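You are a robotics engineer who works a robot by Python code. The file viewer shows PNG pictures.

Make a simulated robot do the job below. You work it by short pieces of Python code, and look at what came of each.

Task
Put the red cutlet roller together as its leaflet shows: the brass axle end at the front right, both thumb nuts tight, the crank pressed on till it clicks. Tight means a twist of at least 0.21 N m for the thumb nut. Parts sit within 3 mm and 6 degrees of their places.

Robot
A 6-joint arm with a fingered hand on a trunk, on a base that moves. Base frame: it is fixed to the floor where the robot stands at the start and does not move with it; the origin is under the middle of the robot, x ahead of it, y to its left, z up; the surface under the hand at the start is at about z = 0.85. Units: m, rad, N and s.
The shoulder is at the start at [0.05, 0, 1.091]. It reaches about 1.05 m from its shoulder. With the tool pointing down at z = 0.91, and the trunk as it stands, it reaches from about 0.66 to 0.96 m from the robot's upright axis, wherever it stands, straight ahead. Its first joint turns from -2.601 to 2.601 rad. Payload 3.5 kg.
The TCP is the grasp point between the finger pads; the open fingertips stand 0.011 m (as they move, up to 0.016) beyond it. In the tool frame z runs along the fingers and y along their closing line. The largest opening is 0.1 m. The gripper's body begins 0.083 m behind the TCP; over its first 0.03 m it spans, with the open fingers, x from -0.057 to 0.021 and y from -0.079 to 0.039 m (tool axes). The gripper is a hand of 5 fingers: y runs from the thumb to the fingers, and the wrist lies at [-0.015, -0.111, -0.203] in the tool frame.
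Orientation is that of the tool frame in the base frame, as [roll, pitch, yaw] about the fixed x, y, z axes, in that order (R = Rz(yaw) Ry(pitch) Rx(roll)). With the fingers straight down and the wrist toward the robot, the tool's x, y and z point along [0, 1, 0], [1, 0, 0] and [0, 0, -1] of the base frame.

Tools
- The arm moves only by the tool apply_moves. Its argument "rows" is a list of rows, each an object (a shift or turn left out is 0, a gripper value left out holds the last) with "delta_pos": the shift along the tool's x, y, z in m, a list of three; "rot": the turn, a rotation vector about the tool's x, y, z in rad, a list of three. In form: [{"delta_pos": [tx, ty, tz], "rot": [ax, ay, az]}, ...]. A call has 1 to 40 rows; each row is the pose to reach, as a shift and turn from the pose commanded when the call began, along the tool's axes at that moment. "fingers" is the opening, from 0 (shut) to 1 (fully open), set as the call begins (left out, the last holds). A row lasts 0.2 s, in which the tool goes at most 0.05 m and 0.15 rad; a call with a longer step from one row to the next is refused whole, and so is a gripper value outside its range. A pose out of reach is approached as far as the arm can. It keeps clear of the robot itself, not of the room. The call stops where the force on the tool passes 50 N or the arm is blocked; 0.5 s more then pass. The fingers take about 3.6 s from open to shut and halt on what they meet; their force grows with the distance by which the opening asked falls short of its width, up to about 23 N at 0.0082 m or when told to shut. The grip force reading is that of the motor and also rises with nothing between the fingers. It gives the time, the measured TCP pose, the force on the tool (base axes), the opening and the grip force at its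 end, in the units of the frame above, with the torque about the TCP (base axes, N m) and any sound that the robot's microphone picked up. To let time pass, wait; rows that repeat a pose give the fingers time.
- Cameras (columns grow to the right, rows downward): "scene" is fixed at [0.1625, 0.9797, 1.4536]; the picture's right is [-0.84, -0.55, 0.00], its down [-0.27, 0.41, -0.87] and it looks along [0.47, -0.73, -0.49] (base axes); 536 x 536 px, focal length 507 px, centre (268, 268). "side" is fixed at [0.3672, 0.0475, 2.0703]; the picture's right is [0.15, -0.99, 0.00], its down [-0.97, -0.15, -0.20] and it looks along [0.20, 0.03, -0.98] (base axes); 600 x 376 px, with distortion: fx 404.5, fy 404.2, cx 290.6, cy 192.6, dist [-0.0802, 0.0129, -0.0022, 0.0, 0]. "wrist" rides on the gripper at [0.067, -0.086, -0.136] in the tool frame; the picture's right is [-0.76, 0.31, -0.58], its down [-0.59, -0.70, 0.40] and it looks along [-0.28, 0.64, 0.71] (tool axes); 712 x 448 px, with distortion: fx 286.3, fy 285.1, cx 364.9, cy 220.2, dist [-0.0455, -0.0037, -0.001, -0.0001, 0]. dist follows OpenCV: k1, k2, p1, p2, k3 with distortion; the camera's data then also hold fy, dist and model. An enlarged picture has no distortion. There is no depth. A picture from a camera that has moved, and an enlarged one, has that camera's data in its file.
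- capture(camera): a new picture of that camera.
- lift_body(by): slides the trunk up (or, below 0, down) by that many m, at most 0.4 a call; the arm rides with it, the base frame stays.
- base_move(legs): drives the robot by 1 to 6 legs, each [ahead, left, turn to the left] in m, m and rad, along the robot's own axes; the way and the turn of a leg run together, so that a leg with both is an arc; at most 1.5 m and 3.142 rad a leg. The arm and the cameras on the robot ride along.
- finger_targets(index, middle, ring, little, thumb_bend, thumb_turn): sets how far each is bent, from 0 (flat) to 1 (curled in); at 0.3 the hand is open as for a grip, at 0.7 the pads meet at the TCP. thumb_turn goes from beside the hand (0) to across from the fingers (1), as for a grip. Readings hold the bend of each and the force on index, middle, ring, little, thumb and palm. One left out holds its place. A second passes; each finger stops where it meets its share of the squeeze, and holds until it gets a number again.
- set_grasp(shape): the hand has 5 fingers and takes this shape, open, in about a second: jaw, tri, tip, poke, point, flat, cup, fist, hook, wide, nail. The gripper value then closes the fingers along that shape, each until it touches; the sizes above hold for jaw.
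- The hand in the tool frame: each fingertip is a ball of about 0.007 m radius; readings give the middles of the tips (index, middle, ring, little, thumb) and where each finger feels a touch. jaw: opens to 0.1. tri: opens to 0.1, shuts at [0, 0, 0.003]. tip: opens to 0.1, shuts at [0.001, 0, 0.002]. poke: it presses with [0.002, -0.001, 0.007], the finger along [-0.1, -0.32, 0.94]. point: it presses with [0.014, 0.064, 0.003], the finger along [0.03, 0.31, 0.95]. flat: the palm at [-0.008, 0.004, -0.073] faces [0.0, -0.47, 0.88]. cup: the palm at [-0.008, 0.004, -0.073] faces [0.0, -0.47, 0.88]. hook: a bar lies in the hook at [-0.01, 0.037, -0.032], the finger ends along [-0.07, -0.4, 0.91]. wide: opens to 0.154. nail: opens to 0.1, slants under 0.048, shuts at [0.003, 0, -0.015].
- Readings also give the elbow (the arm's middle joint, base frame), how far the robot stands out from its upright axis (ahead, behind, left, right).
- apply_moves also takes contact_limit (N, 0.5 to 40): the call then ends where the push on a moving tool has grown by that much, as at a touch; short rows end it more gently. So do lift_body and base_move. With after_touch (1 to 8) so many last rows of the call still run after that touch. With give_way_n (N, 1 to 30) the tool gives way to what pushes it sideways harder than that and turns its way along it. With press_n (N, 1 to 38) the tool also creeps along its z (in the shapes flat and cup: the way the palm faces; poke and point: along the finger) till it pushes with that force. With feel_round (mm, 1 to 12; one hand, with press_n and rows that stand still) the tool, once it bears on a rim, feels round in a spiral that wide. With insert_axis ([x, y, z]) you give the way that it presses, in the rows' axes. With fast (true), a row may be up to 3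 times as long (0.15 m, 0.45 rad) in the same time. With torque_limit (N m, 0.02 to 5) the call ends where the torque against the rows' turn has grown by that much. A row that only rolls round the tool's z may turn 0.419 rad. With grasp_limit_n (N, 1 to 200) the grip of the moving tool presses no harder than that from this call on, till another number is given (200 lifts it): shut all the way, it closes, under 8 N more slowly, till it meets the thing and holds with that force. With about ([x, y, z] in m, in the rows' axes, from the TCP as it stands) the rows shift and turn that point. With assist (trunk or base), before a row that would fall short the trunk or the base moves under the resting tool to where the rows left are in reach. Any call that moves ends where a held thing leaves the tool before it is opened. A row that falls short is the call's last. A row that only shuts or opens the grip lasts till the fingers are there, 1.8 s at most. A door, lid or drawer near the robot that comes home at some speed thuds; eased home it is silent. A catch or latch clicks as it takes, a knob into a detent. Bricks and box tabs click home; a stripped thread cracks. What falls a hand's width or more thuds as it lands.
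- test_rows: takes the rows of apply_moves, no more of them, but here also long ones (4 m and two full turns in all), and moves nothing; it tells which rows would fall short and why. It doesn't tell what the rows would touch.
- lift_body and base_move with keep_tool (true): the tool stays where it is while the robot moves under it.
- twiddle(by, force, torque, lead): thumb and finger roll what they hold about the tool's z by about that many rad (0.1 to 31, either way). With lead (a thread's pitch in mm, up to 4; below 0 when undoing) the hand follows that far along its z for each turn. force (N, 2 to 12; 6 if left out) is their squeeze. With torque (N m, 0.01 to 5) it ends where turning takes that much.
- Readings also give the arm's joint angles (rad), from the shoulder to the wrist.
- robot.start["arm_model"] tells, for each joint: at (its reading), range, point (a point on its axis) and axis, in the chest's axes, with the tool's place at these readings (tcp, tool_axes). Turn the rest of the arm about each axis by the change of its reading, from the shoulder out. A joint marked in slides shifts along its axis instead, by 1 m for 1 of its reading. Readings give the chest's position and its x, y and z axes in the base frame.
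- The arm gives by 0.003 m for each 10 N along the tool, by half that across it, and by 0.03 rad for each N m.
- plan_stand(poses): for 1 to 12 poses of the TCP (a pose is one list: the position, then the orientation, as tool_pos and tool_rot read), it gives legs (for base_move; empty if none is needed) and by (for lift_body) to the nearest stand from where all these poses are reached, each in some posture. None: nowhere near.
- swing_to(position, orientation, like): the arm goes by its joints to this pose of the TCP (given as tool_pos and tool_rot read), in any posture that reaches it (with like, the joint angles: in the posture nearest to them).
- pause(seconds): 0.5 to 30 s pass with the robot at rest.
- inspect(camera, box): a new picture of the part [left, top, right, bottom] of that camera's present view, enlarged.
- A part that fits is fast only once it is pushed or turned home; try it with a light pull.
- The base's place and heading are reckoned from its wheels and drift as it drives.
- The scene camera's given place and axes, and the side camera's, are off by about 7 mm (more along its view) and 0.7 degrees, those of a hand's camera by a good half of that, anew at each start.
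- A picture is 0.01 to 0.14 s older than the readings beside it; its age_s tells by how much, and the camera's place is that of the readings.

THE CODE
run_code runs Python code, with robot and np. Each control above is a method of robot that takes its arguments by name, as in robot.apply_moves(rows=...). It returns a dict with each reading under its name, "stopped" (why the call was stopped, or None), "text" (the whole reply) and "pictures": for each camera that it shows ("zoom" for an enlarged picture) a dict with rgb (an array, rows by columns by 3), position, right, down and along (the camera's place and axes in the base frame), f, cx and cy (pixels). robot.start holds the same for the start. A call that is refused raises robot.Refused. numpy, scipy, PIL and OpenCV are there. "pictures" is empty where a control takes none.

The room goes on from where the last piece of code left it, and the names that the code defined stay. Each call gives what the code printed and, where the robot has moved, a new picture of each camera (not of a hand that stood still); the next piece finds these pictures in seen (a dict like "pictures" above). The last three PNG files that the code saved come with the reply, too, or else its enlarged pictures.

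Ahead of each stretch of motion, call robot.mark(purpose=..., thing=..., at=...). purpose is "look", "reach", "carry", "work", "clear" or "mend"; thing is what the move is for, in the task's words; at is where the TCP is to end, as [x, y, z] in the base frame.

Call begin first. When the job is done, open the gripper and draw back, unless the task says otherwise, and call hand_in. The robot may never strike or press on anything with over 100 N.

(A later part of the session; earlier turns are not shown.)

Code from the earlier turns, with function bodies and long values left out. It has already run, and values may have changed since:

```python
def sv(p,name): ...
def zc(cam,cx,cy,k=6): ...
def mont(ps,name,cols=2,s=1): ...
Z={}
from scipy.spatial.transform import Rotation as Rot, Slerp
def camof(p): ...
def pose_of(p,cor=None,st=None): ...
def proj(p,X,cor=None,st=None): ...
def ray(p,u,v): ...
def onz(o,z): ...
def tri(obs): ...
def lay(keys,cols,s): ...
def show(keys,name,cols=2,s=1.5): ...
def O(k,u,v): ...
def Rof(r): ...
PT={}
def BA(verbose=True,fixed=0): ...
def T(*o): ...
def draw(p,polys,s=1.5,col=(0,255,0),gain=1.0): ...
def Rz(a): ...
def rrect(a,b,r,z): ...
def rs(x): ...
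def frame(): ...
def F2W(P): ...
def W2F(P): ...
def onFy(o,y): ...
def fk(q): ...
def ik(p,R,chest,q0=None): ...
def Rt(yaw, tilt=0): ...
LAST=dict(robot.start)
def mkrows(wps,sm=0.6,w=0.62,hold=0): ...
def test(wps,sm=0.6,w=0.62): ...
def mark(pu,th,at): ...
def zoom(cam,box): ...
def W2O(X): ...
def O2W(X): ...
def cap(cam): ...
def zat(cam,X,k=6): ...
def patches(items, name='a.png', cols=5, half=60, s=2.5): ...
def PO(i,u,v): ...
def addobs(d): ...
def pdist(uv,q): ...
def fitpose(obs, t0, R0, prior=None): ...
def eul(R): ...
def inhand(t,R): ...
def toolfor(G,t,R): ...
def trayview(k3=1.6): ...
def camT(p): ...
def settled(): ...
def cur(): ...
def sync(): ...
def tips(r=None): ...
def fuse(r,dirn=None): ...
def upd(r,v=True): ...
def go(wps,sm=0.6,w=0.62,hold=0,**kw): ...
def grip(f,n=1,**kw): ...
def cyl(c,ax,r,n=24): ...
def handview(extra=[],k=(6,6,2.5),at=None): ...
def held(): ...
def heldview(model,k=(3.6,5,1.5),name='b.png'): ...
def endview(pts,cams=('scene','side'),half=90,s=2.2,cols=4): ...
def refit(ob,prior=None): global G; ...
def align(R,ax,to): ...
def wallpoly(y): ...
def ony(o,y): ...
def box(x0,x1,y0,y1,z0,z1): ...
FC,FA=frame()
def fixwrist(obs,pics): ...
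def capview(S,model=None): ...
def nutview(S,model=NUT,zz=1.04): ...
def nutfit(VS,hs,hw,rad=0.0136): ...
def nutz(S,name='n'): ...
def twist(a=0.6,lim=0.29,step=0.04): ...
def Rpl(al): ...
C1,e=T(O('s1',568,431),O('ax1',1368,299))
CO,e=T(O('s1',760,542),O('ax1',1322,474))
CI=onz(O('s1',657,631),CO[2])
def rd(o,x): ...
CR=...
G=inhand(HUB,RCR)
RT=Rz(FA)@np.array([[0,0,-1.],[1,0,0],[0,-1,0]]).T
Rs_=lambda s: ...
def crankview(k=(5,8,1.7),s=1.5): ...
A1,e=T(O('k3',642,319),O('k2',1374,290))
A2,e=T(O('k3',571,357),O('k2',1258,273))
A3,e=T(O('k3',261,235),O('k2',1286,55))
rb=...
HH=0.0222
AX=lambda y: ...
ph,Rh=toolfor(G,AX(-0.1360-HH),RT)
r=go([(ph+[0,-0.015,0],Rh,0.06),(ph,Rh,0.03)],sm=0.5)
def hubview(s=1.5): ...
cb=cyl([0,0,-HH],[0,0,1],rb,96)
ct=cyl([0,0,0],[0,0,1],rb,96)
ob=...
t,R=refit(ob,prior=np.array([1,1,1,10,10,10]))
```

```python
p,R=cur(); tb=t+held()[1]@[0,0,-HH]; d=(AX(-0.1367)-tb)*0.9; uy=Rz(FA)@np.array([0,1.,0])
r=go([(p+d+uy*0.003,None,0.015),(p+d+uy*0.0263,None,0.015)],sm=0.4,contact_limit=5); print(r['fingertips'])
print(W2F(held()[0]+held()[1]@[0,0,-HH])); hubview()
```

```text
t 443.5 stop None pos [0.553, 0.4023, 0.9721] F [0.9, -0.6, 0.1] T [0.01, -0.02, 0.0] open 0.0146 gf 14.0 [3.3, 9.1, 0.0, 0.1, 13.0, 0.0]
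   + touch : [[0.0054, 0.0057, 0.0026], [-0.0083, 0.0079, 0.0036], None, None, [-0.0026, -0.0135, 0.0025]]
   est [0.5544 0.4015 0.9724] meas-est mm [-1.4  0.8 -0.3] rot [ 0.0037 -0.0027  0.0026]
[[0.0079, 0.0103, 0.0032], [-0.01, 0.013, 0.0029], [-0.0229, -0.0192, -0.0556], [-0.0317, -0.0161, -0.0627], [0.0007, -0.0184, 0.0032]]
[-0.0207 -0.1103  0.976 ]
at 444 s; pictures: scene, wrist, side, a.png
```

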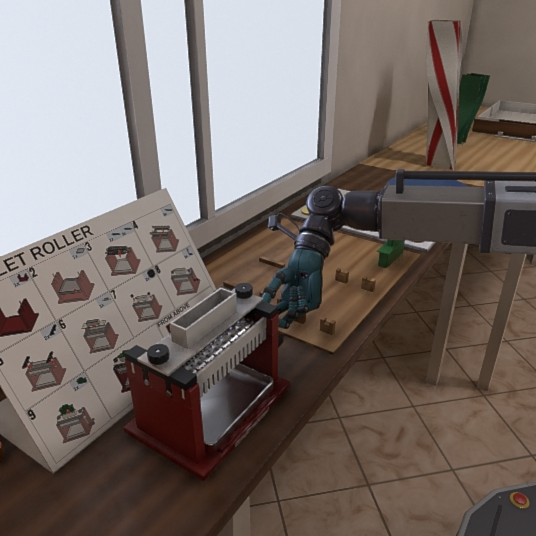

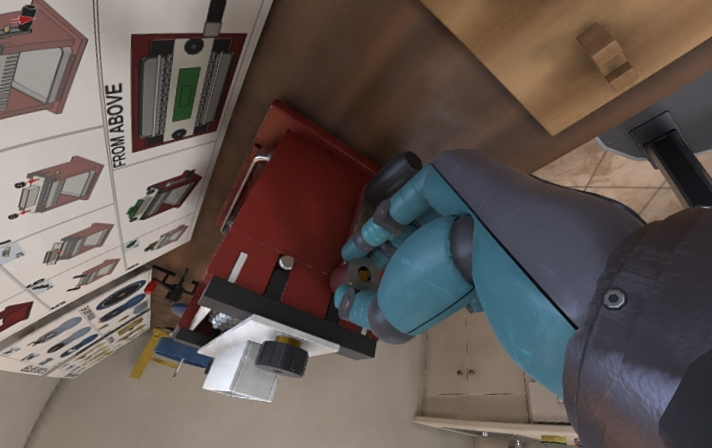

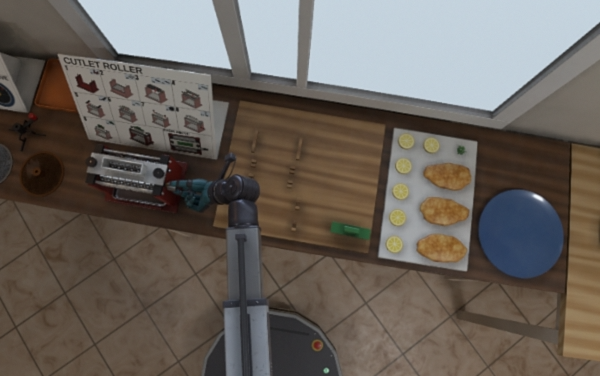

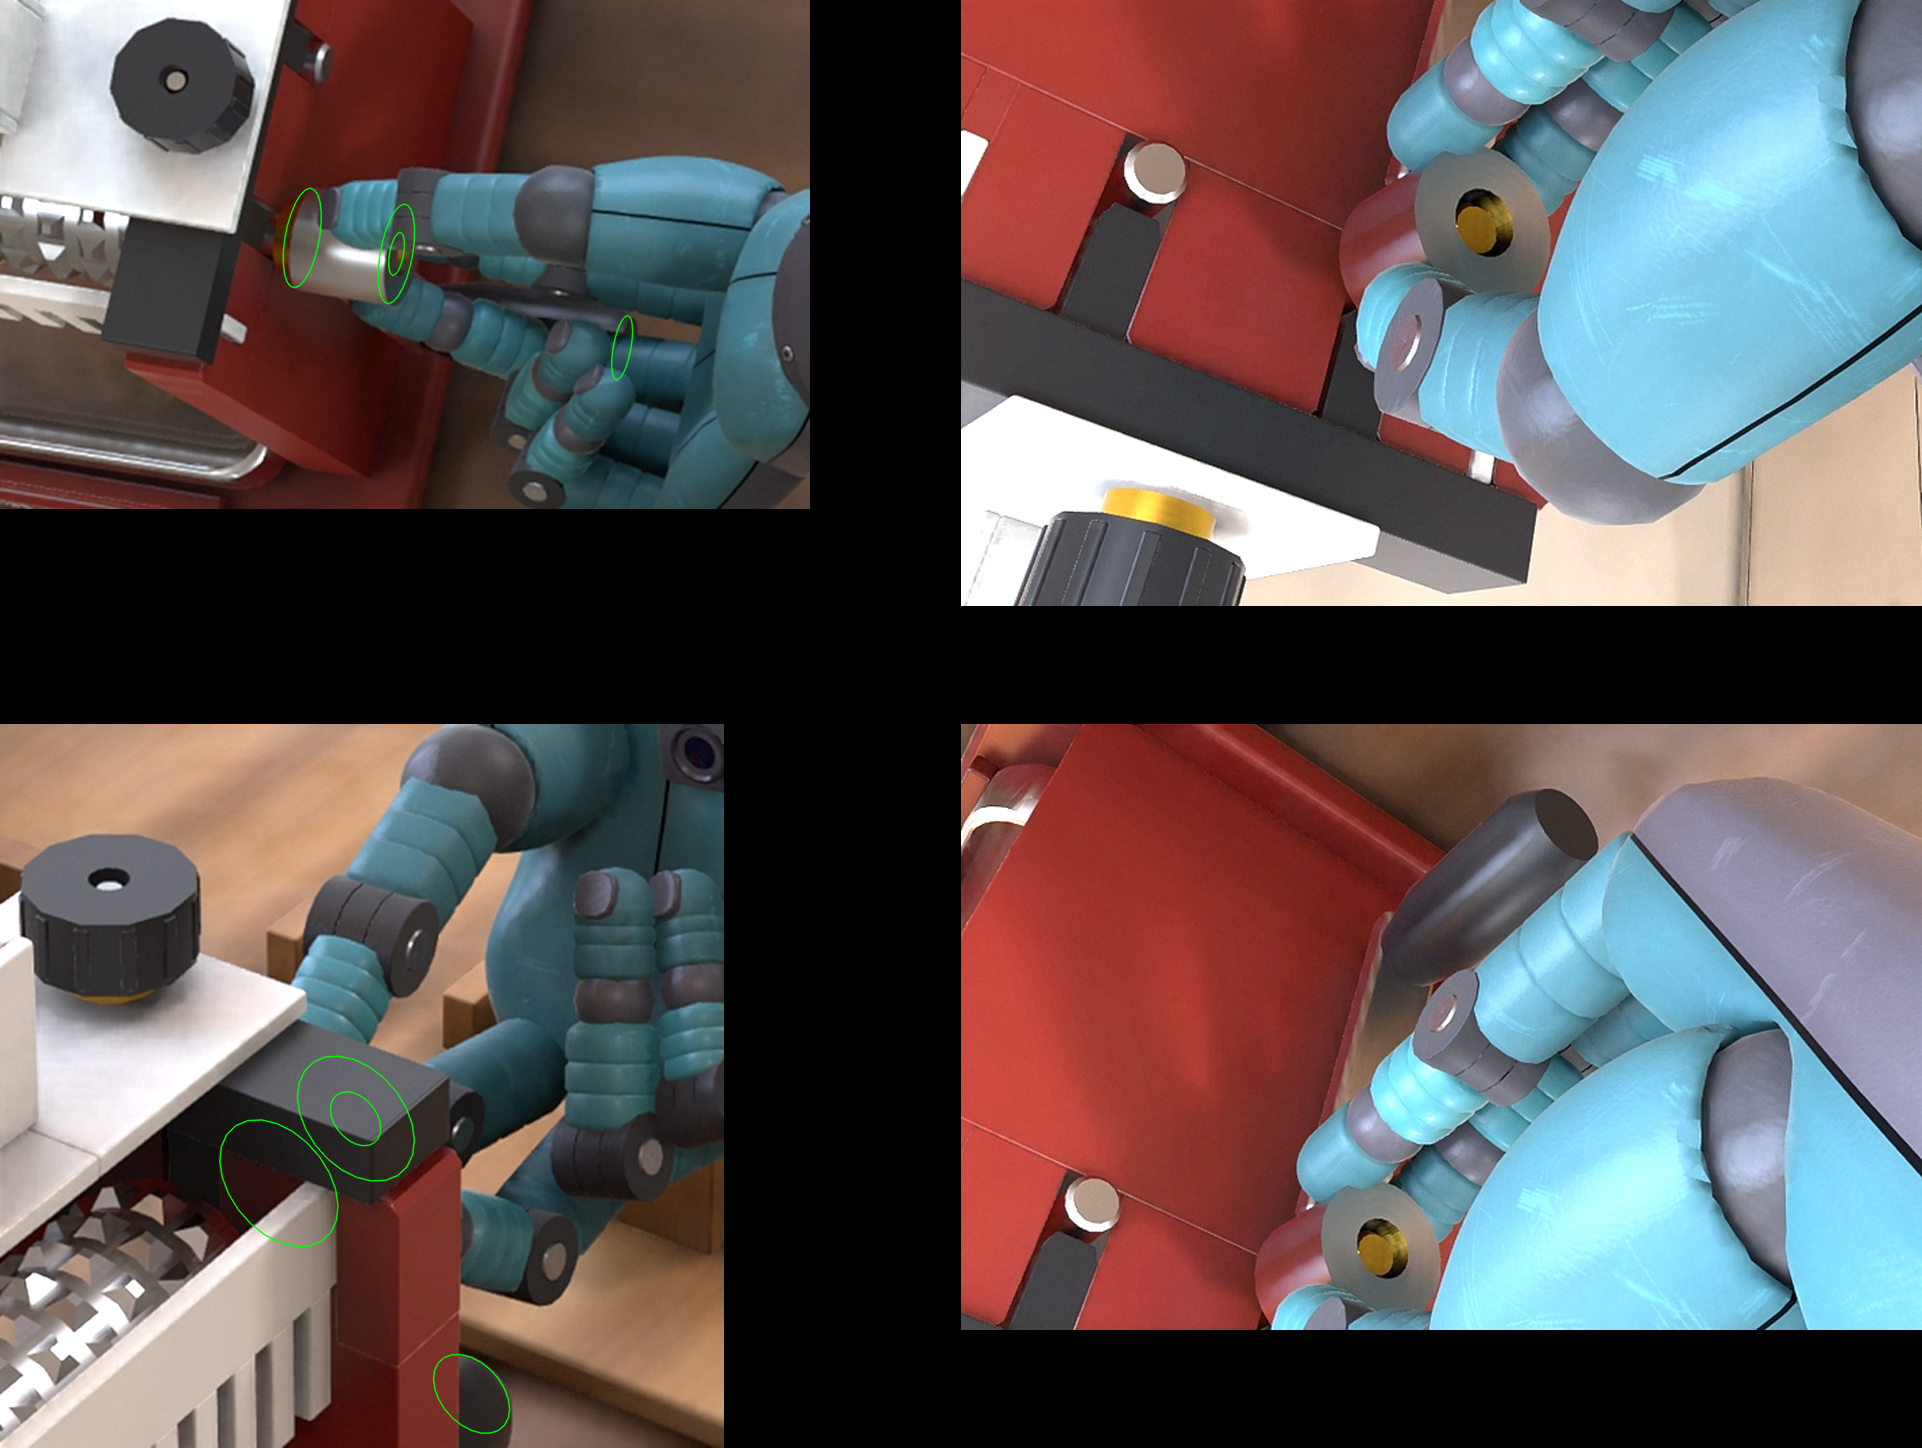

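```python
p,R=cur(); P_home=p.copy(); mark('work','crank',p+uy*0.004)
Z['k2_0']=Z['k2']
r=go([(p+uy*0.007,None,0.005)],sm=0.3,contact_limit=12,grasp_limit_n=20); print(r['text'])
hubview()
```

```text
t 445.5 stop None pos [0.5542, 0.4058, 0.9722] F [-5.3, -6.3, 0.4] T [0.01, -0.06, 0.04] open 0.0108 gf 20.5 [5.7, 16.4, 0.1, 0.0, 19.6, 0.0]
   + touch : [[0.0049, 0.0068, 0.0027], [-0.006, 0.0086, 0.0026], None, None, [-0.0013, -0.0131, 0.0016]]
   + heard : snap
   est [0.5544 0.408  0.9723] meas-est mm [-0.2 -2.2 -0.1] rot [ 0.0032 -0.0023  0.0012]
time_s: 445.5
tool_pos: [0.5542, 0.4058, 0.9722]
tool_rot: [-1.587, 0.148, -0.028]
force: [-5.3, -6.3, 0.4]
wrist_torque: [0.01, -0.06, 0.04]
opening: 0.0108
grasp_force: 20.5
shape: tri
bend: [0.68, 0.66, 1.0, 1.0, 0.61, 1.0]
finger forces: [5.7, 16.4, 0.1, 0.0, 19.6, 0.0]
fingertips: [[0.0089, 0.0088, 0.002], [-0.0057, 0.0131, 0.0027], [-0.0229, -0.0192, -0.0556], [-0.0317, -0.0161, -0.0627], [0.0003, -0.0183, 0.0022]]
touch: [[0.0049, 0.0068, 0.0027], [-0.006, 0.0086, 0.0026], -, -, [-0.0013, -0.0131, 0.0016]]
joint angles: [-0.236, 1.471, 0.0, 0.145, 0.925, -1.395, 1.768]
elbow: [0.4556, 0.1814, 1.0989]
joints allow a turn about the tool's z of: [1.396, -4.363]
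trunk travel left (down, up): [-0.645, 0.065]
robot x, y, heading: [-0.103, 0.0587, -0.002]
stands out: [0.753, 0.332, 0.36, 0.32]
chest position: [-0.1048, 0.0601, 1.1494]
chest axes: [[1.0, -0.0013, 0.0011], [0.0013, 1.0, -0.0003], [-0.0011, 0.0003, 1.0]]
heard: snap
at 446 s; pictures: scene, wrist, side, a.png
```

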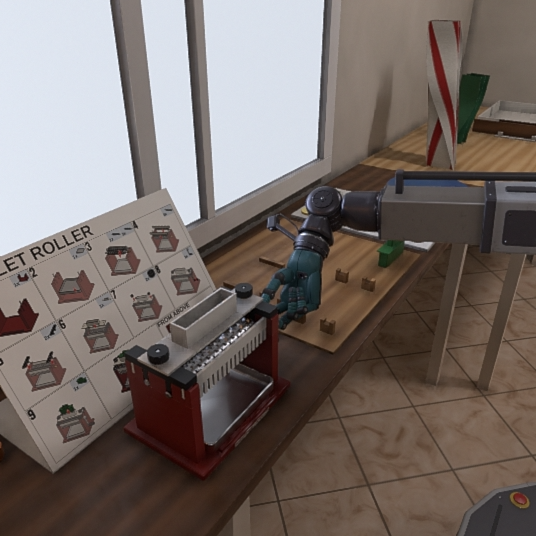

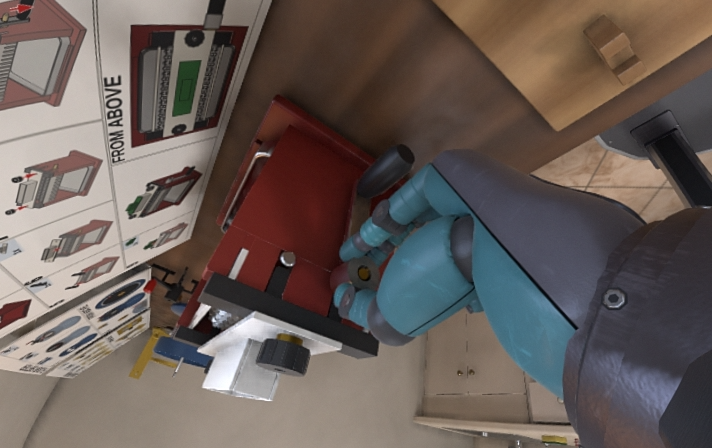

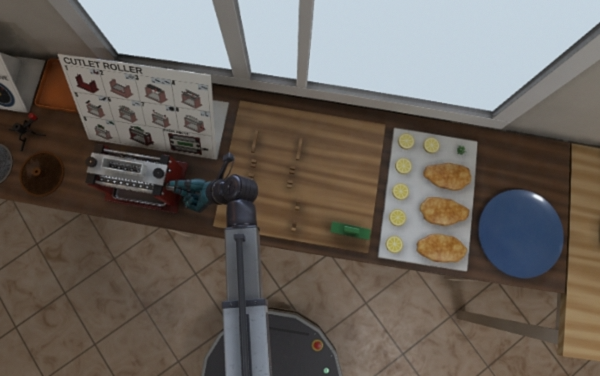

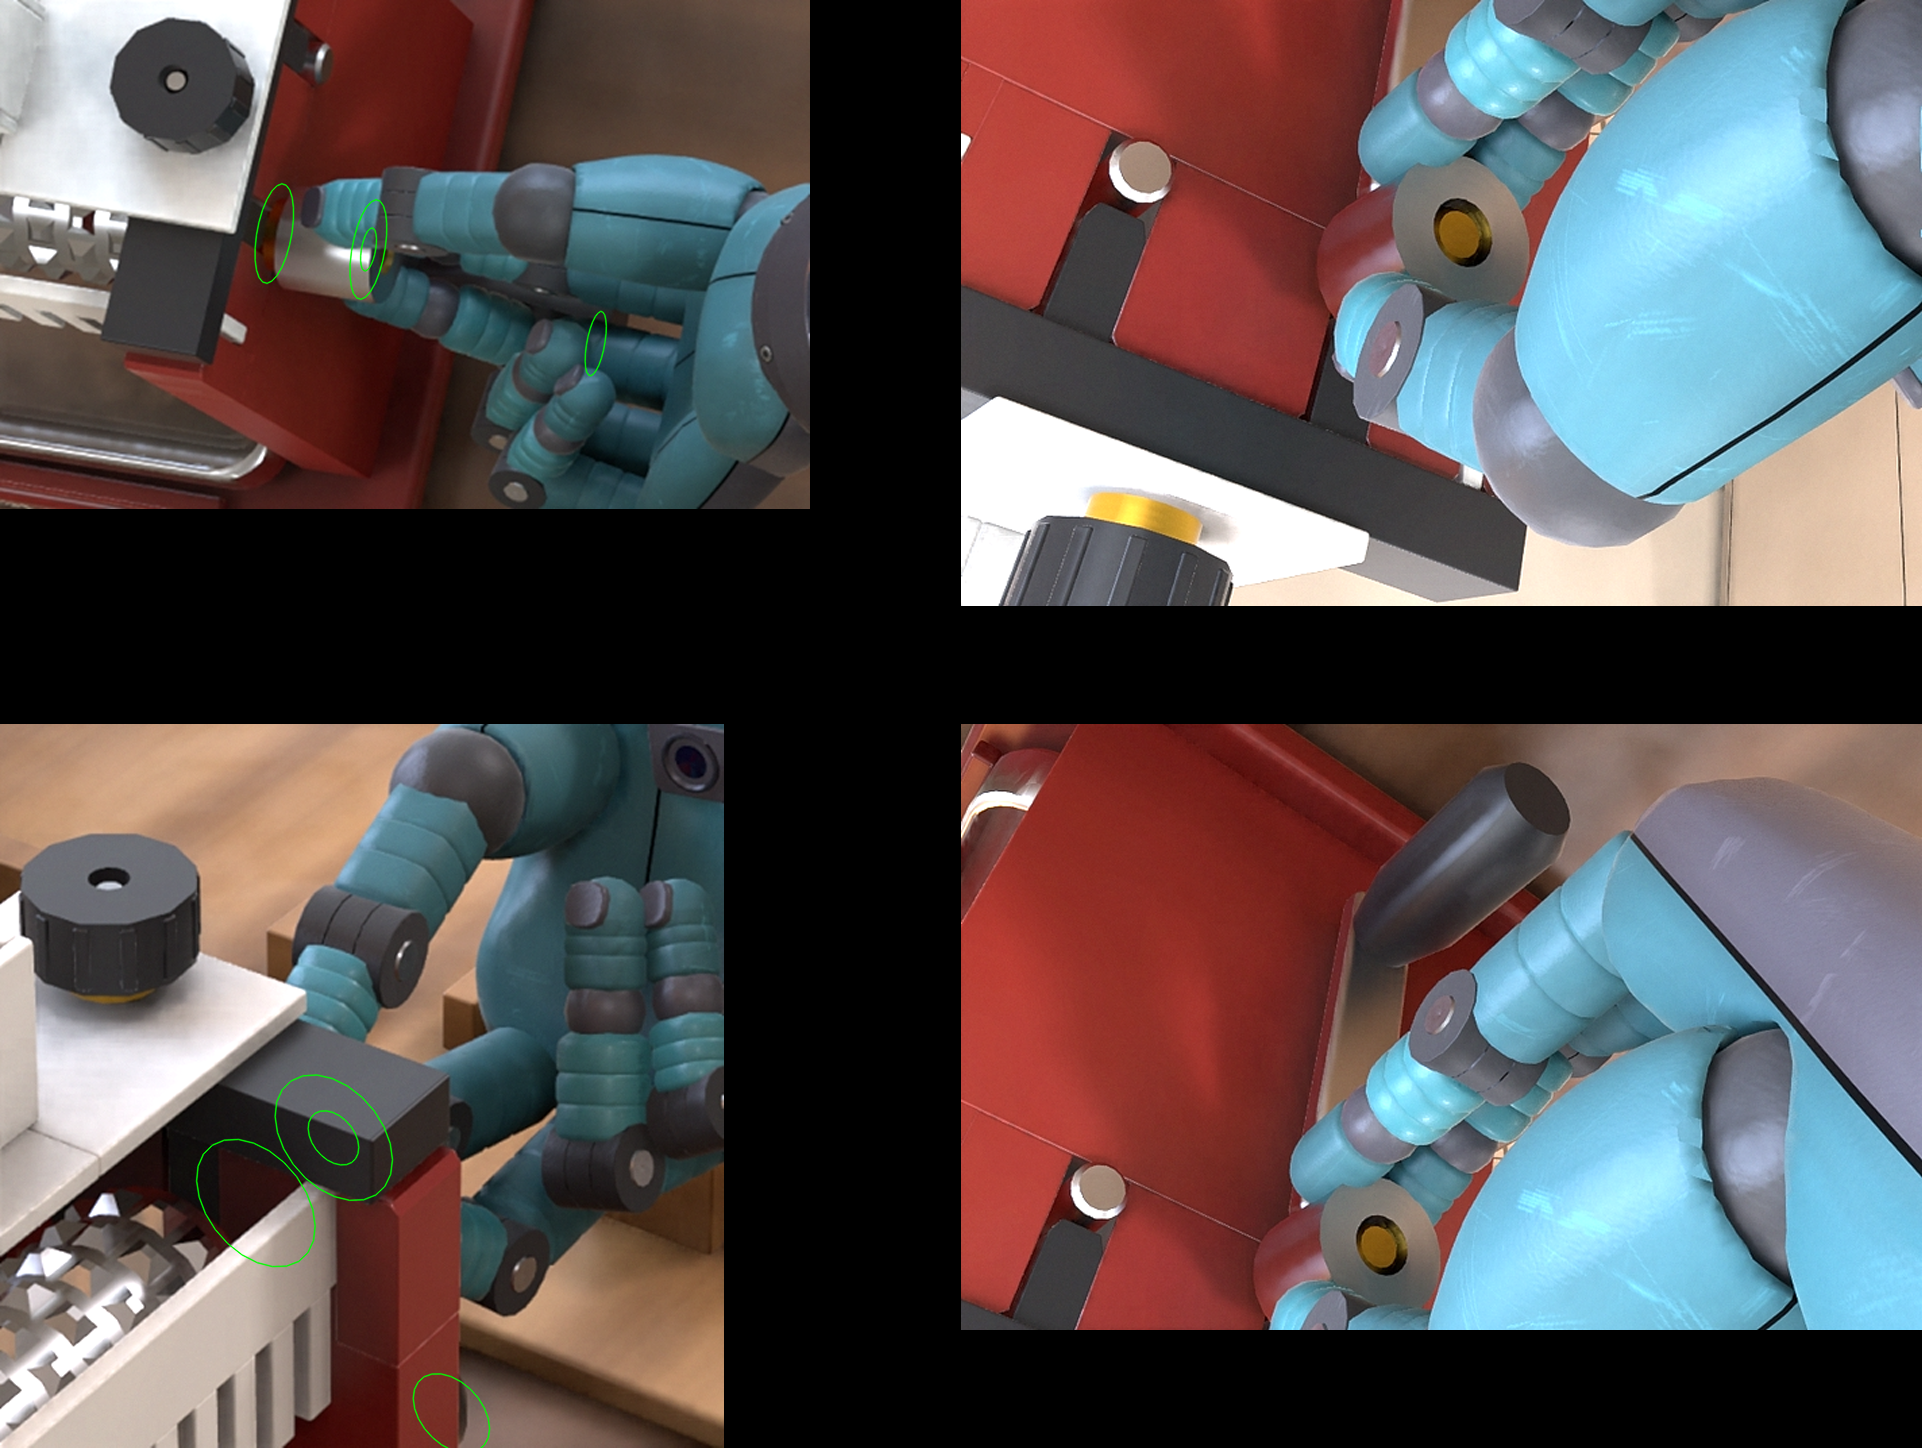

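```python
p,R=cur(); tg=p-uy*0.008+[-0.001,0,0]; mark('work','crank',tg)
r=go([(tg,None,0.008)],sm=0.3,hold=2,contact_limit=13); print(r['fingertips'])
hubview()
```

```text
t 447.5 stop None pos [0.5531, 0.4023, 0.9731] F [-5.1, 2.3, -0.8] T [-0.03, -0.02, 0.03] open 0.0109 gf 19.6 [5.9, 14.5, 0.0, 0.1, 16.7, 0.1]
   + mean force : [-5.19, 2.88, -0.71]
   + touch : [[0.0073, 0.0059, 0.0025], [-0.0049, 0.0094, 0.0027], None, None, [0.0004, -0.0126, 0.0024]]
   est [0.5533 0.4004 0.9725] meas-est mm [-0.2  1.9  0.6] rot [ 0.0022 -0.0049  0.002 ]
[[0.0086, 0.011, 0.0036], [-0.0066, 0.0133, 0.0031], [-0.0229, -0.0192, -0.0556], [-0.0317, -0.0161, -0.0627], [0.004, -0.0168, 0.0023]]
at 448 s; pictures: scene, wrist, side, a.png
```

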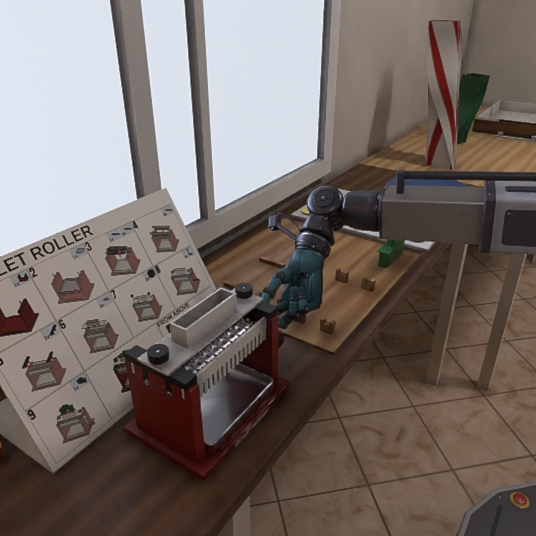

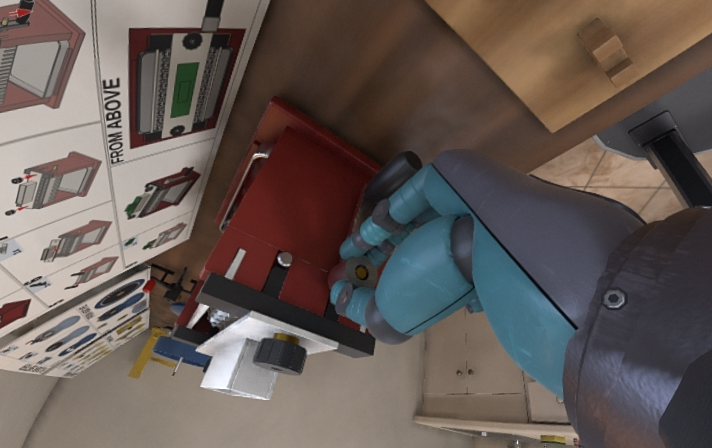

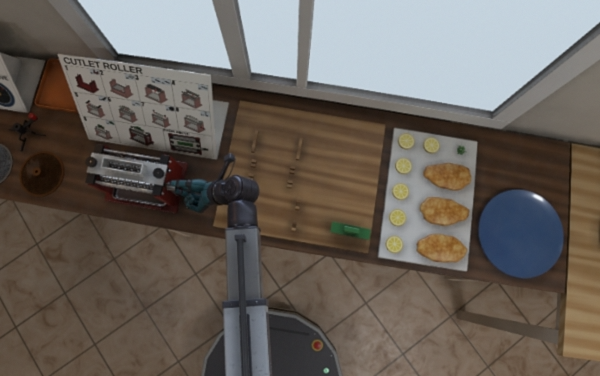

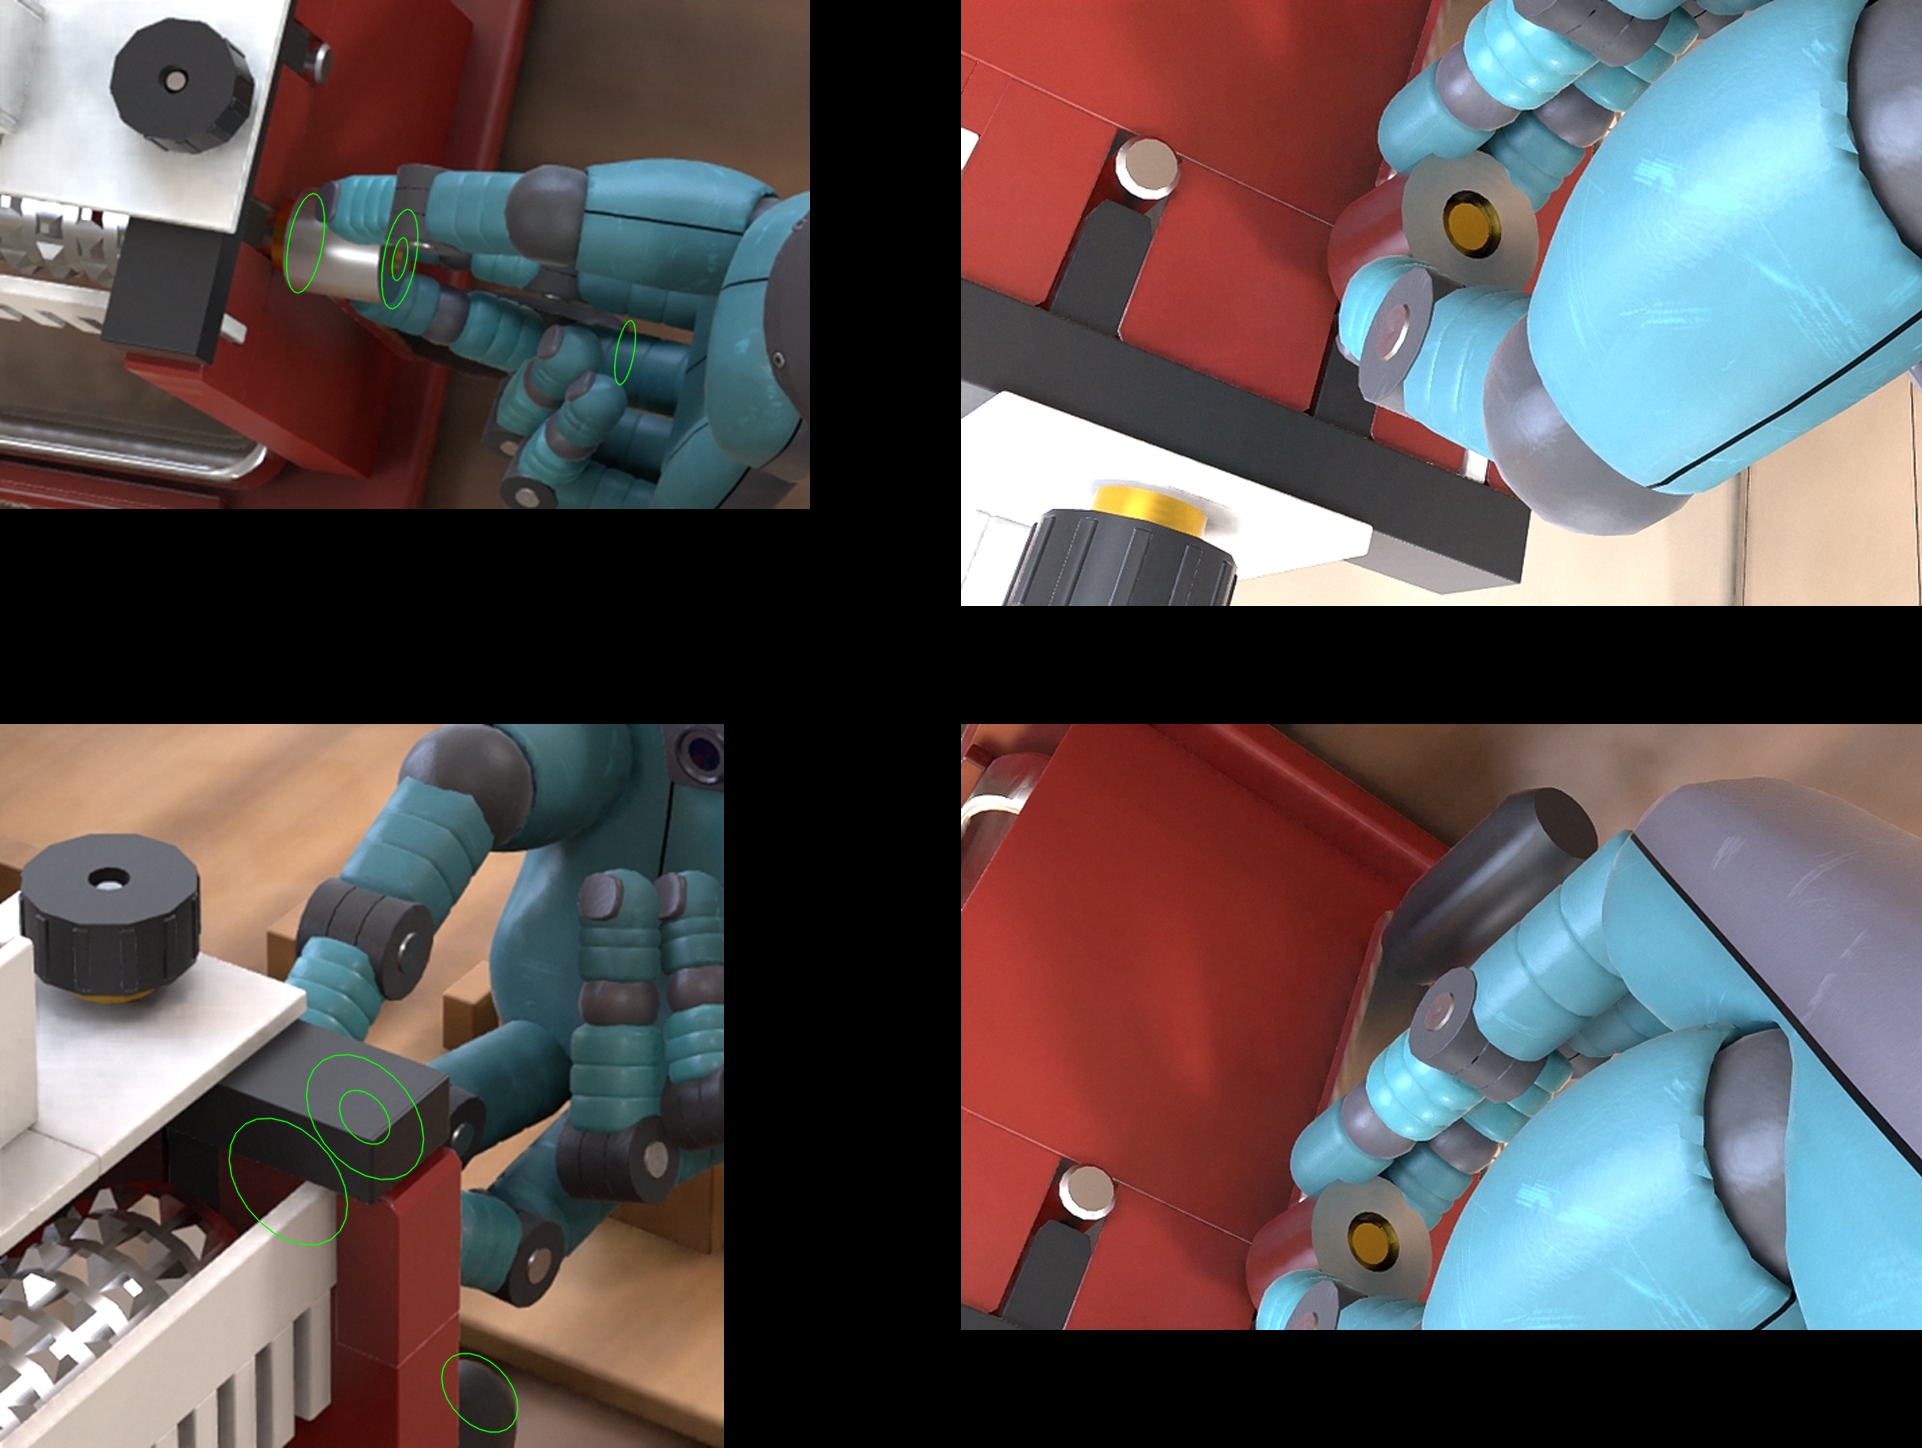

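```python
print({k:v for k,v in PT.items() if k.startswith('pu')}, [k for k in Z if 'pu' in k.lower()])
Z['p2']=zat('side',np.array([0.517,-0.1,0.9]),9); Z['p3']=zat('side',F2W([0,0,1.04]),8); Z['p4']=zat('scene',F2W([0,0,1.04]),6); Z['p5']=zc('wrist',185,85,3)
ks=['p2','p3','p4','p5']; lay(ks,2,1.35); mont([draw(Z[k],[],1.35,gain=1.5) for k in ks],'a.png',2)
ch=np.array(LAST['chest position'])
for tl in (0,-5):
    for z in (0.915,0.96,1.05): print(tl,z,ik(np.array([0.517,-0.1,z]),Rt(-3,tl),ch,np.array([0.3,1.5,0,0.05,0,-0.9,0])))
```

```text
{'puNL': array([ 0.5044, -0.0427,  0.9019]), 'puFL': array([ 0.535 , -0.0445,  0.9018]), 'puNR': array([ 0.4985, -0.1557,  0.9019])} ['s_push', 'c_push']
0 0.915 [ 0.3564  1.5064  0.      0.0102  0.2334 -0.8957 -0.3925]
0 0.96 [ 0.3564  1.5983 -0.      0.0094  0.2184 -0.9853 -0.3671]
0 1.05 [ 0.3565  1.7792  0.      0.0199  0.1981 -1.1624 -0.3247]
-5 0.915 [ 0.3457  1.5262 -0.      0.027   0.1843 -0.9942 -0.3516]
-5 0.96 [ 0.3457  1.6149  0.      0.027   0.175  -1.0815 -0.3332]
-5 1.05 [ 0.3458  1.7892 -0.      0.0388  0.1625 -1.2533 -0.3016]
at 448 s; pictures: a.png
```

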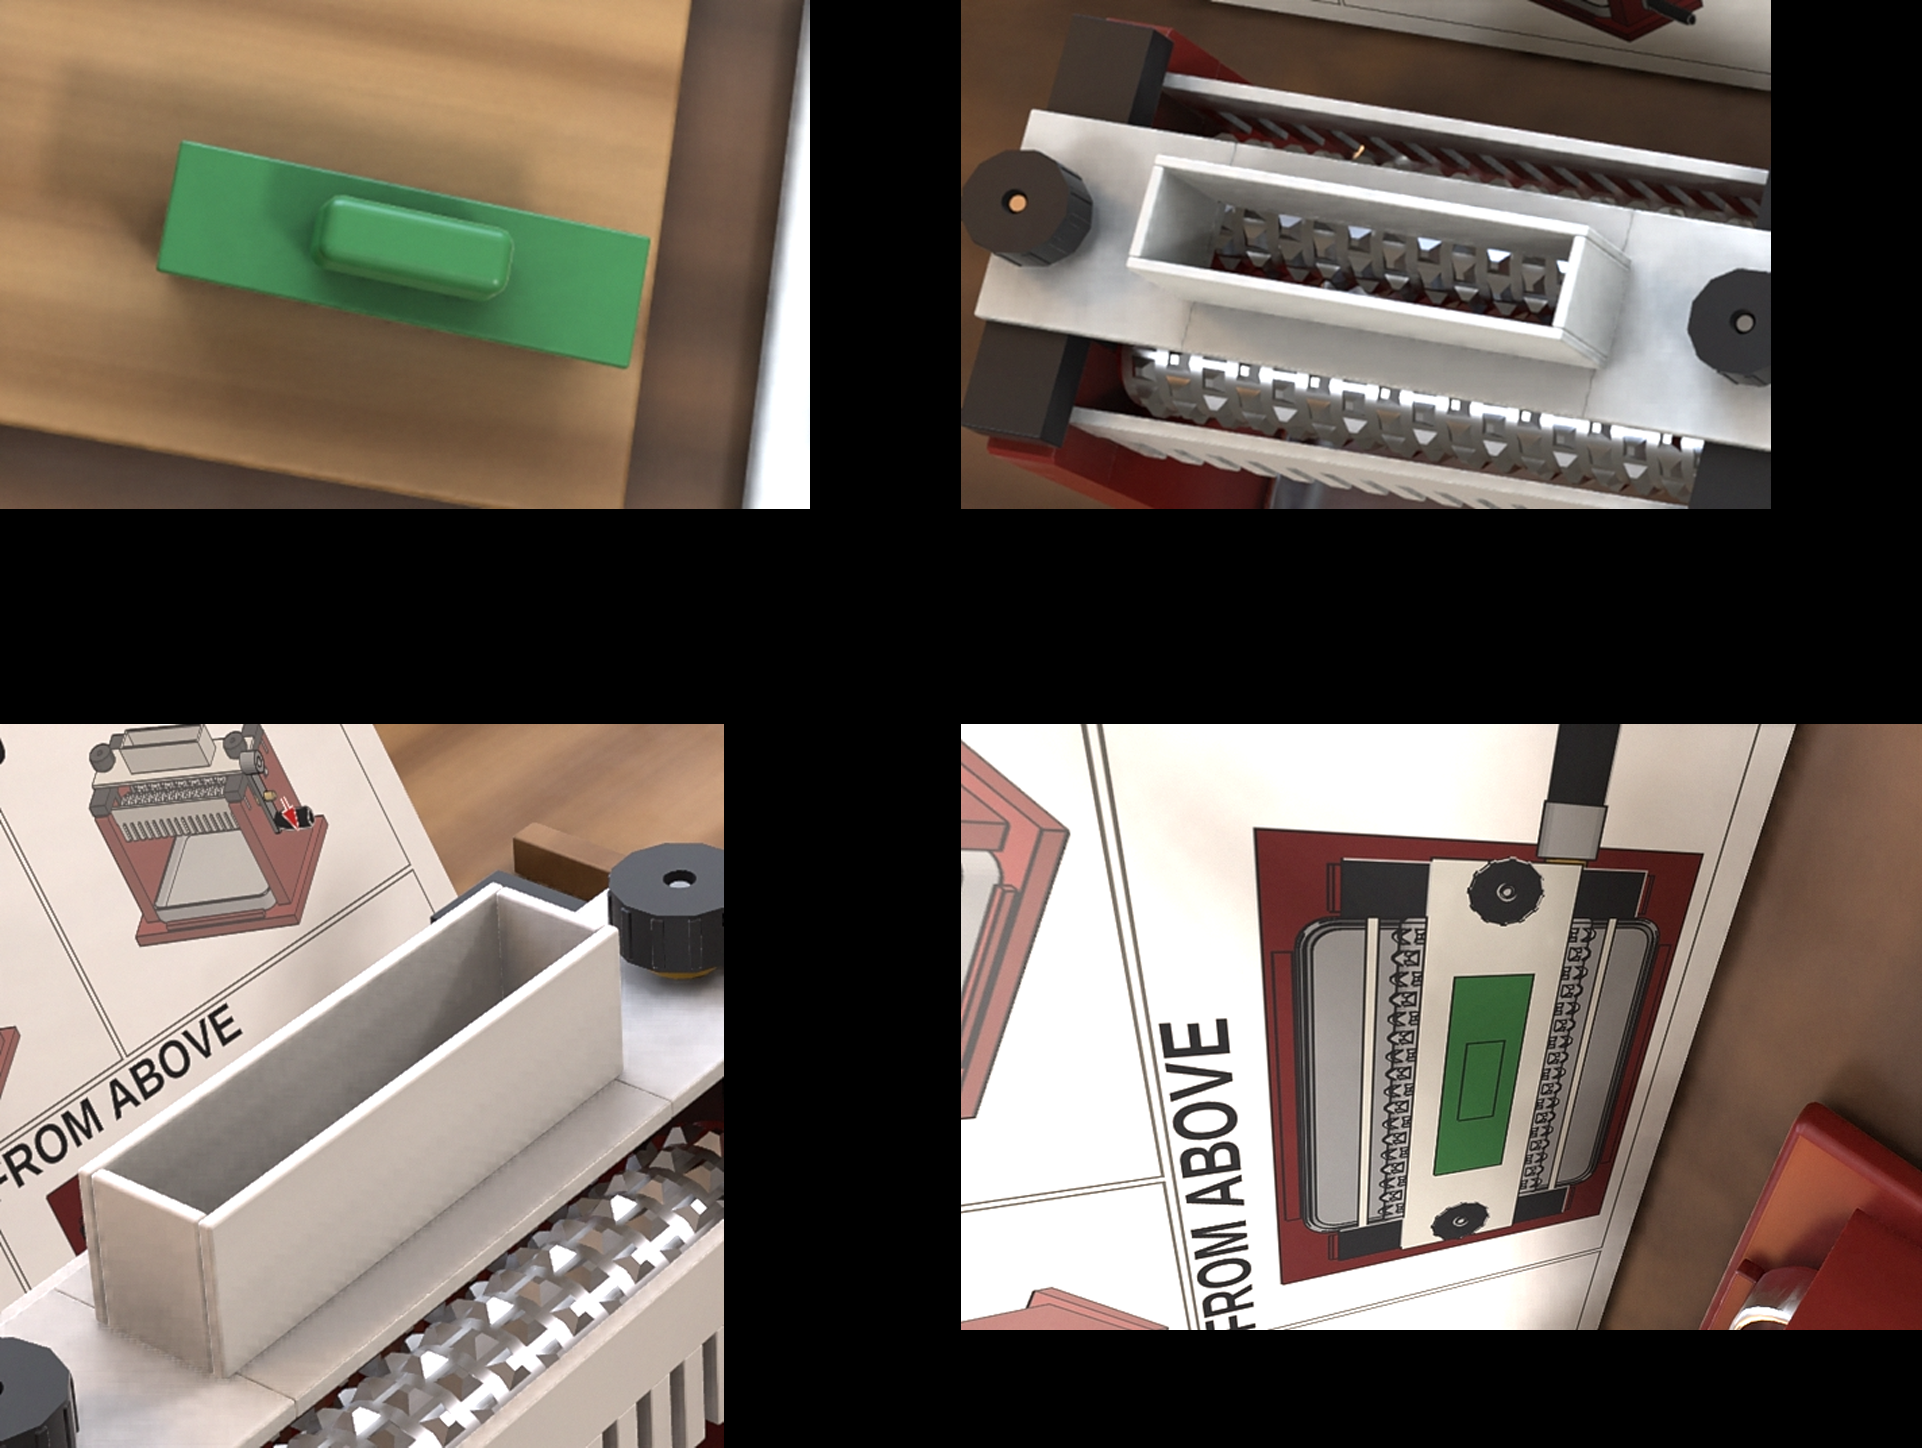

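```python
pc=np.array([onz(O('p2',*u),0.9018) for u in [(158,271),(182,141),(650,238),(627,368)]]); print(pc); PU=pc.mean(0); d=pc[0]+pc[1]-pc[2]-pc[3]; PA=np.arctan2(-d[0],d[1]); print(PU,np.degrees(PA),np.linalg.norm(d)/2,np.linalg.norm(pc[1]+pc[2]-pc[0]-pc[3])/2)
oc=[]
for a,b in [((1128,266),(213,1232)),((1156,155),(80,1168)),((1588,226),(497,883)),((1563,338),(617,927))]:
    X,e=T(O('p3',*a),O('p4',*b)); oc.append(W2F(X)); print('outer',W2F(X),e)
ic=[]
for a,b in [((1140,258),(207,1215)),((1163,166),(104,1171)),((1575,235),(499,894)),((1554,326),(597,930))]:
    X,e=T(O('p3',*a),O('p4',*b)); ic.append(W2F(X)); print('inner',W2F(X),e)
print(np.mean(oc,0),np.mean(ic,0))
PUM=box(-0.0155,0.0155,-0.0565,0.0565,-0.004,0)+box(-0.009,0.009,-0.023,0.023,0,0.02)+box(-0.0105,0.0105,-0.0515,0.0515,-0.0438,-0.004)
RPU=Rz(PA)
ks=['s_push','c_push']; lay(ks,2,1.5); mont([draw(Z[k],[],1.5,gain=1.5) for k in ks]+[draw(Z[k],[m@RPU.T+PU for m in PUM],1.5,col=(255,0,255),gain=1.5) for k in ks],'a.png',2)
```

```text
[[ 0.5034 -0.043   0.9018]
 [ 0.5351 -0.0444  0.9018]
 [ 0.5294 -0.1573  0.9018]
 [ 0.498  -0.1555  0.9018]]
[ 0.5165 -0.1     0.9018] -2.8305654768944155 0.11287707450209268 0.03155842997016783
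outer [-0.0145  0.0549  1.0478] [1.2 1.7]
outer [0.0146 0.0549 1.0491] [0.3 0.3]
outer [ 0.0141 -0.0563  1.0486] [1.4 1.8]
outer [-0.0144 -0.0565  1.0484] [0.3 0.4]
inner [-0.0117  0.0525  1.0484] [0.3 0.5]
inner [0.0119 0.0526 1.0484] [1.5 2. ]
inner [ 0.0114 -0.0536  1.0485] [1.2 1.6]
inner [-0.0119 -0.0537  1.0484] [0.1 0.1]
[-0.0001 -0.0007  1.0485] [-0.0001 -0.0005  1.0484]
at 448 s; pictures: a.png
```

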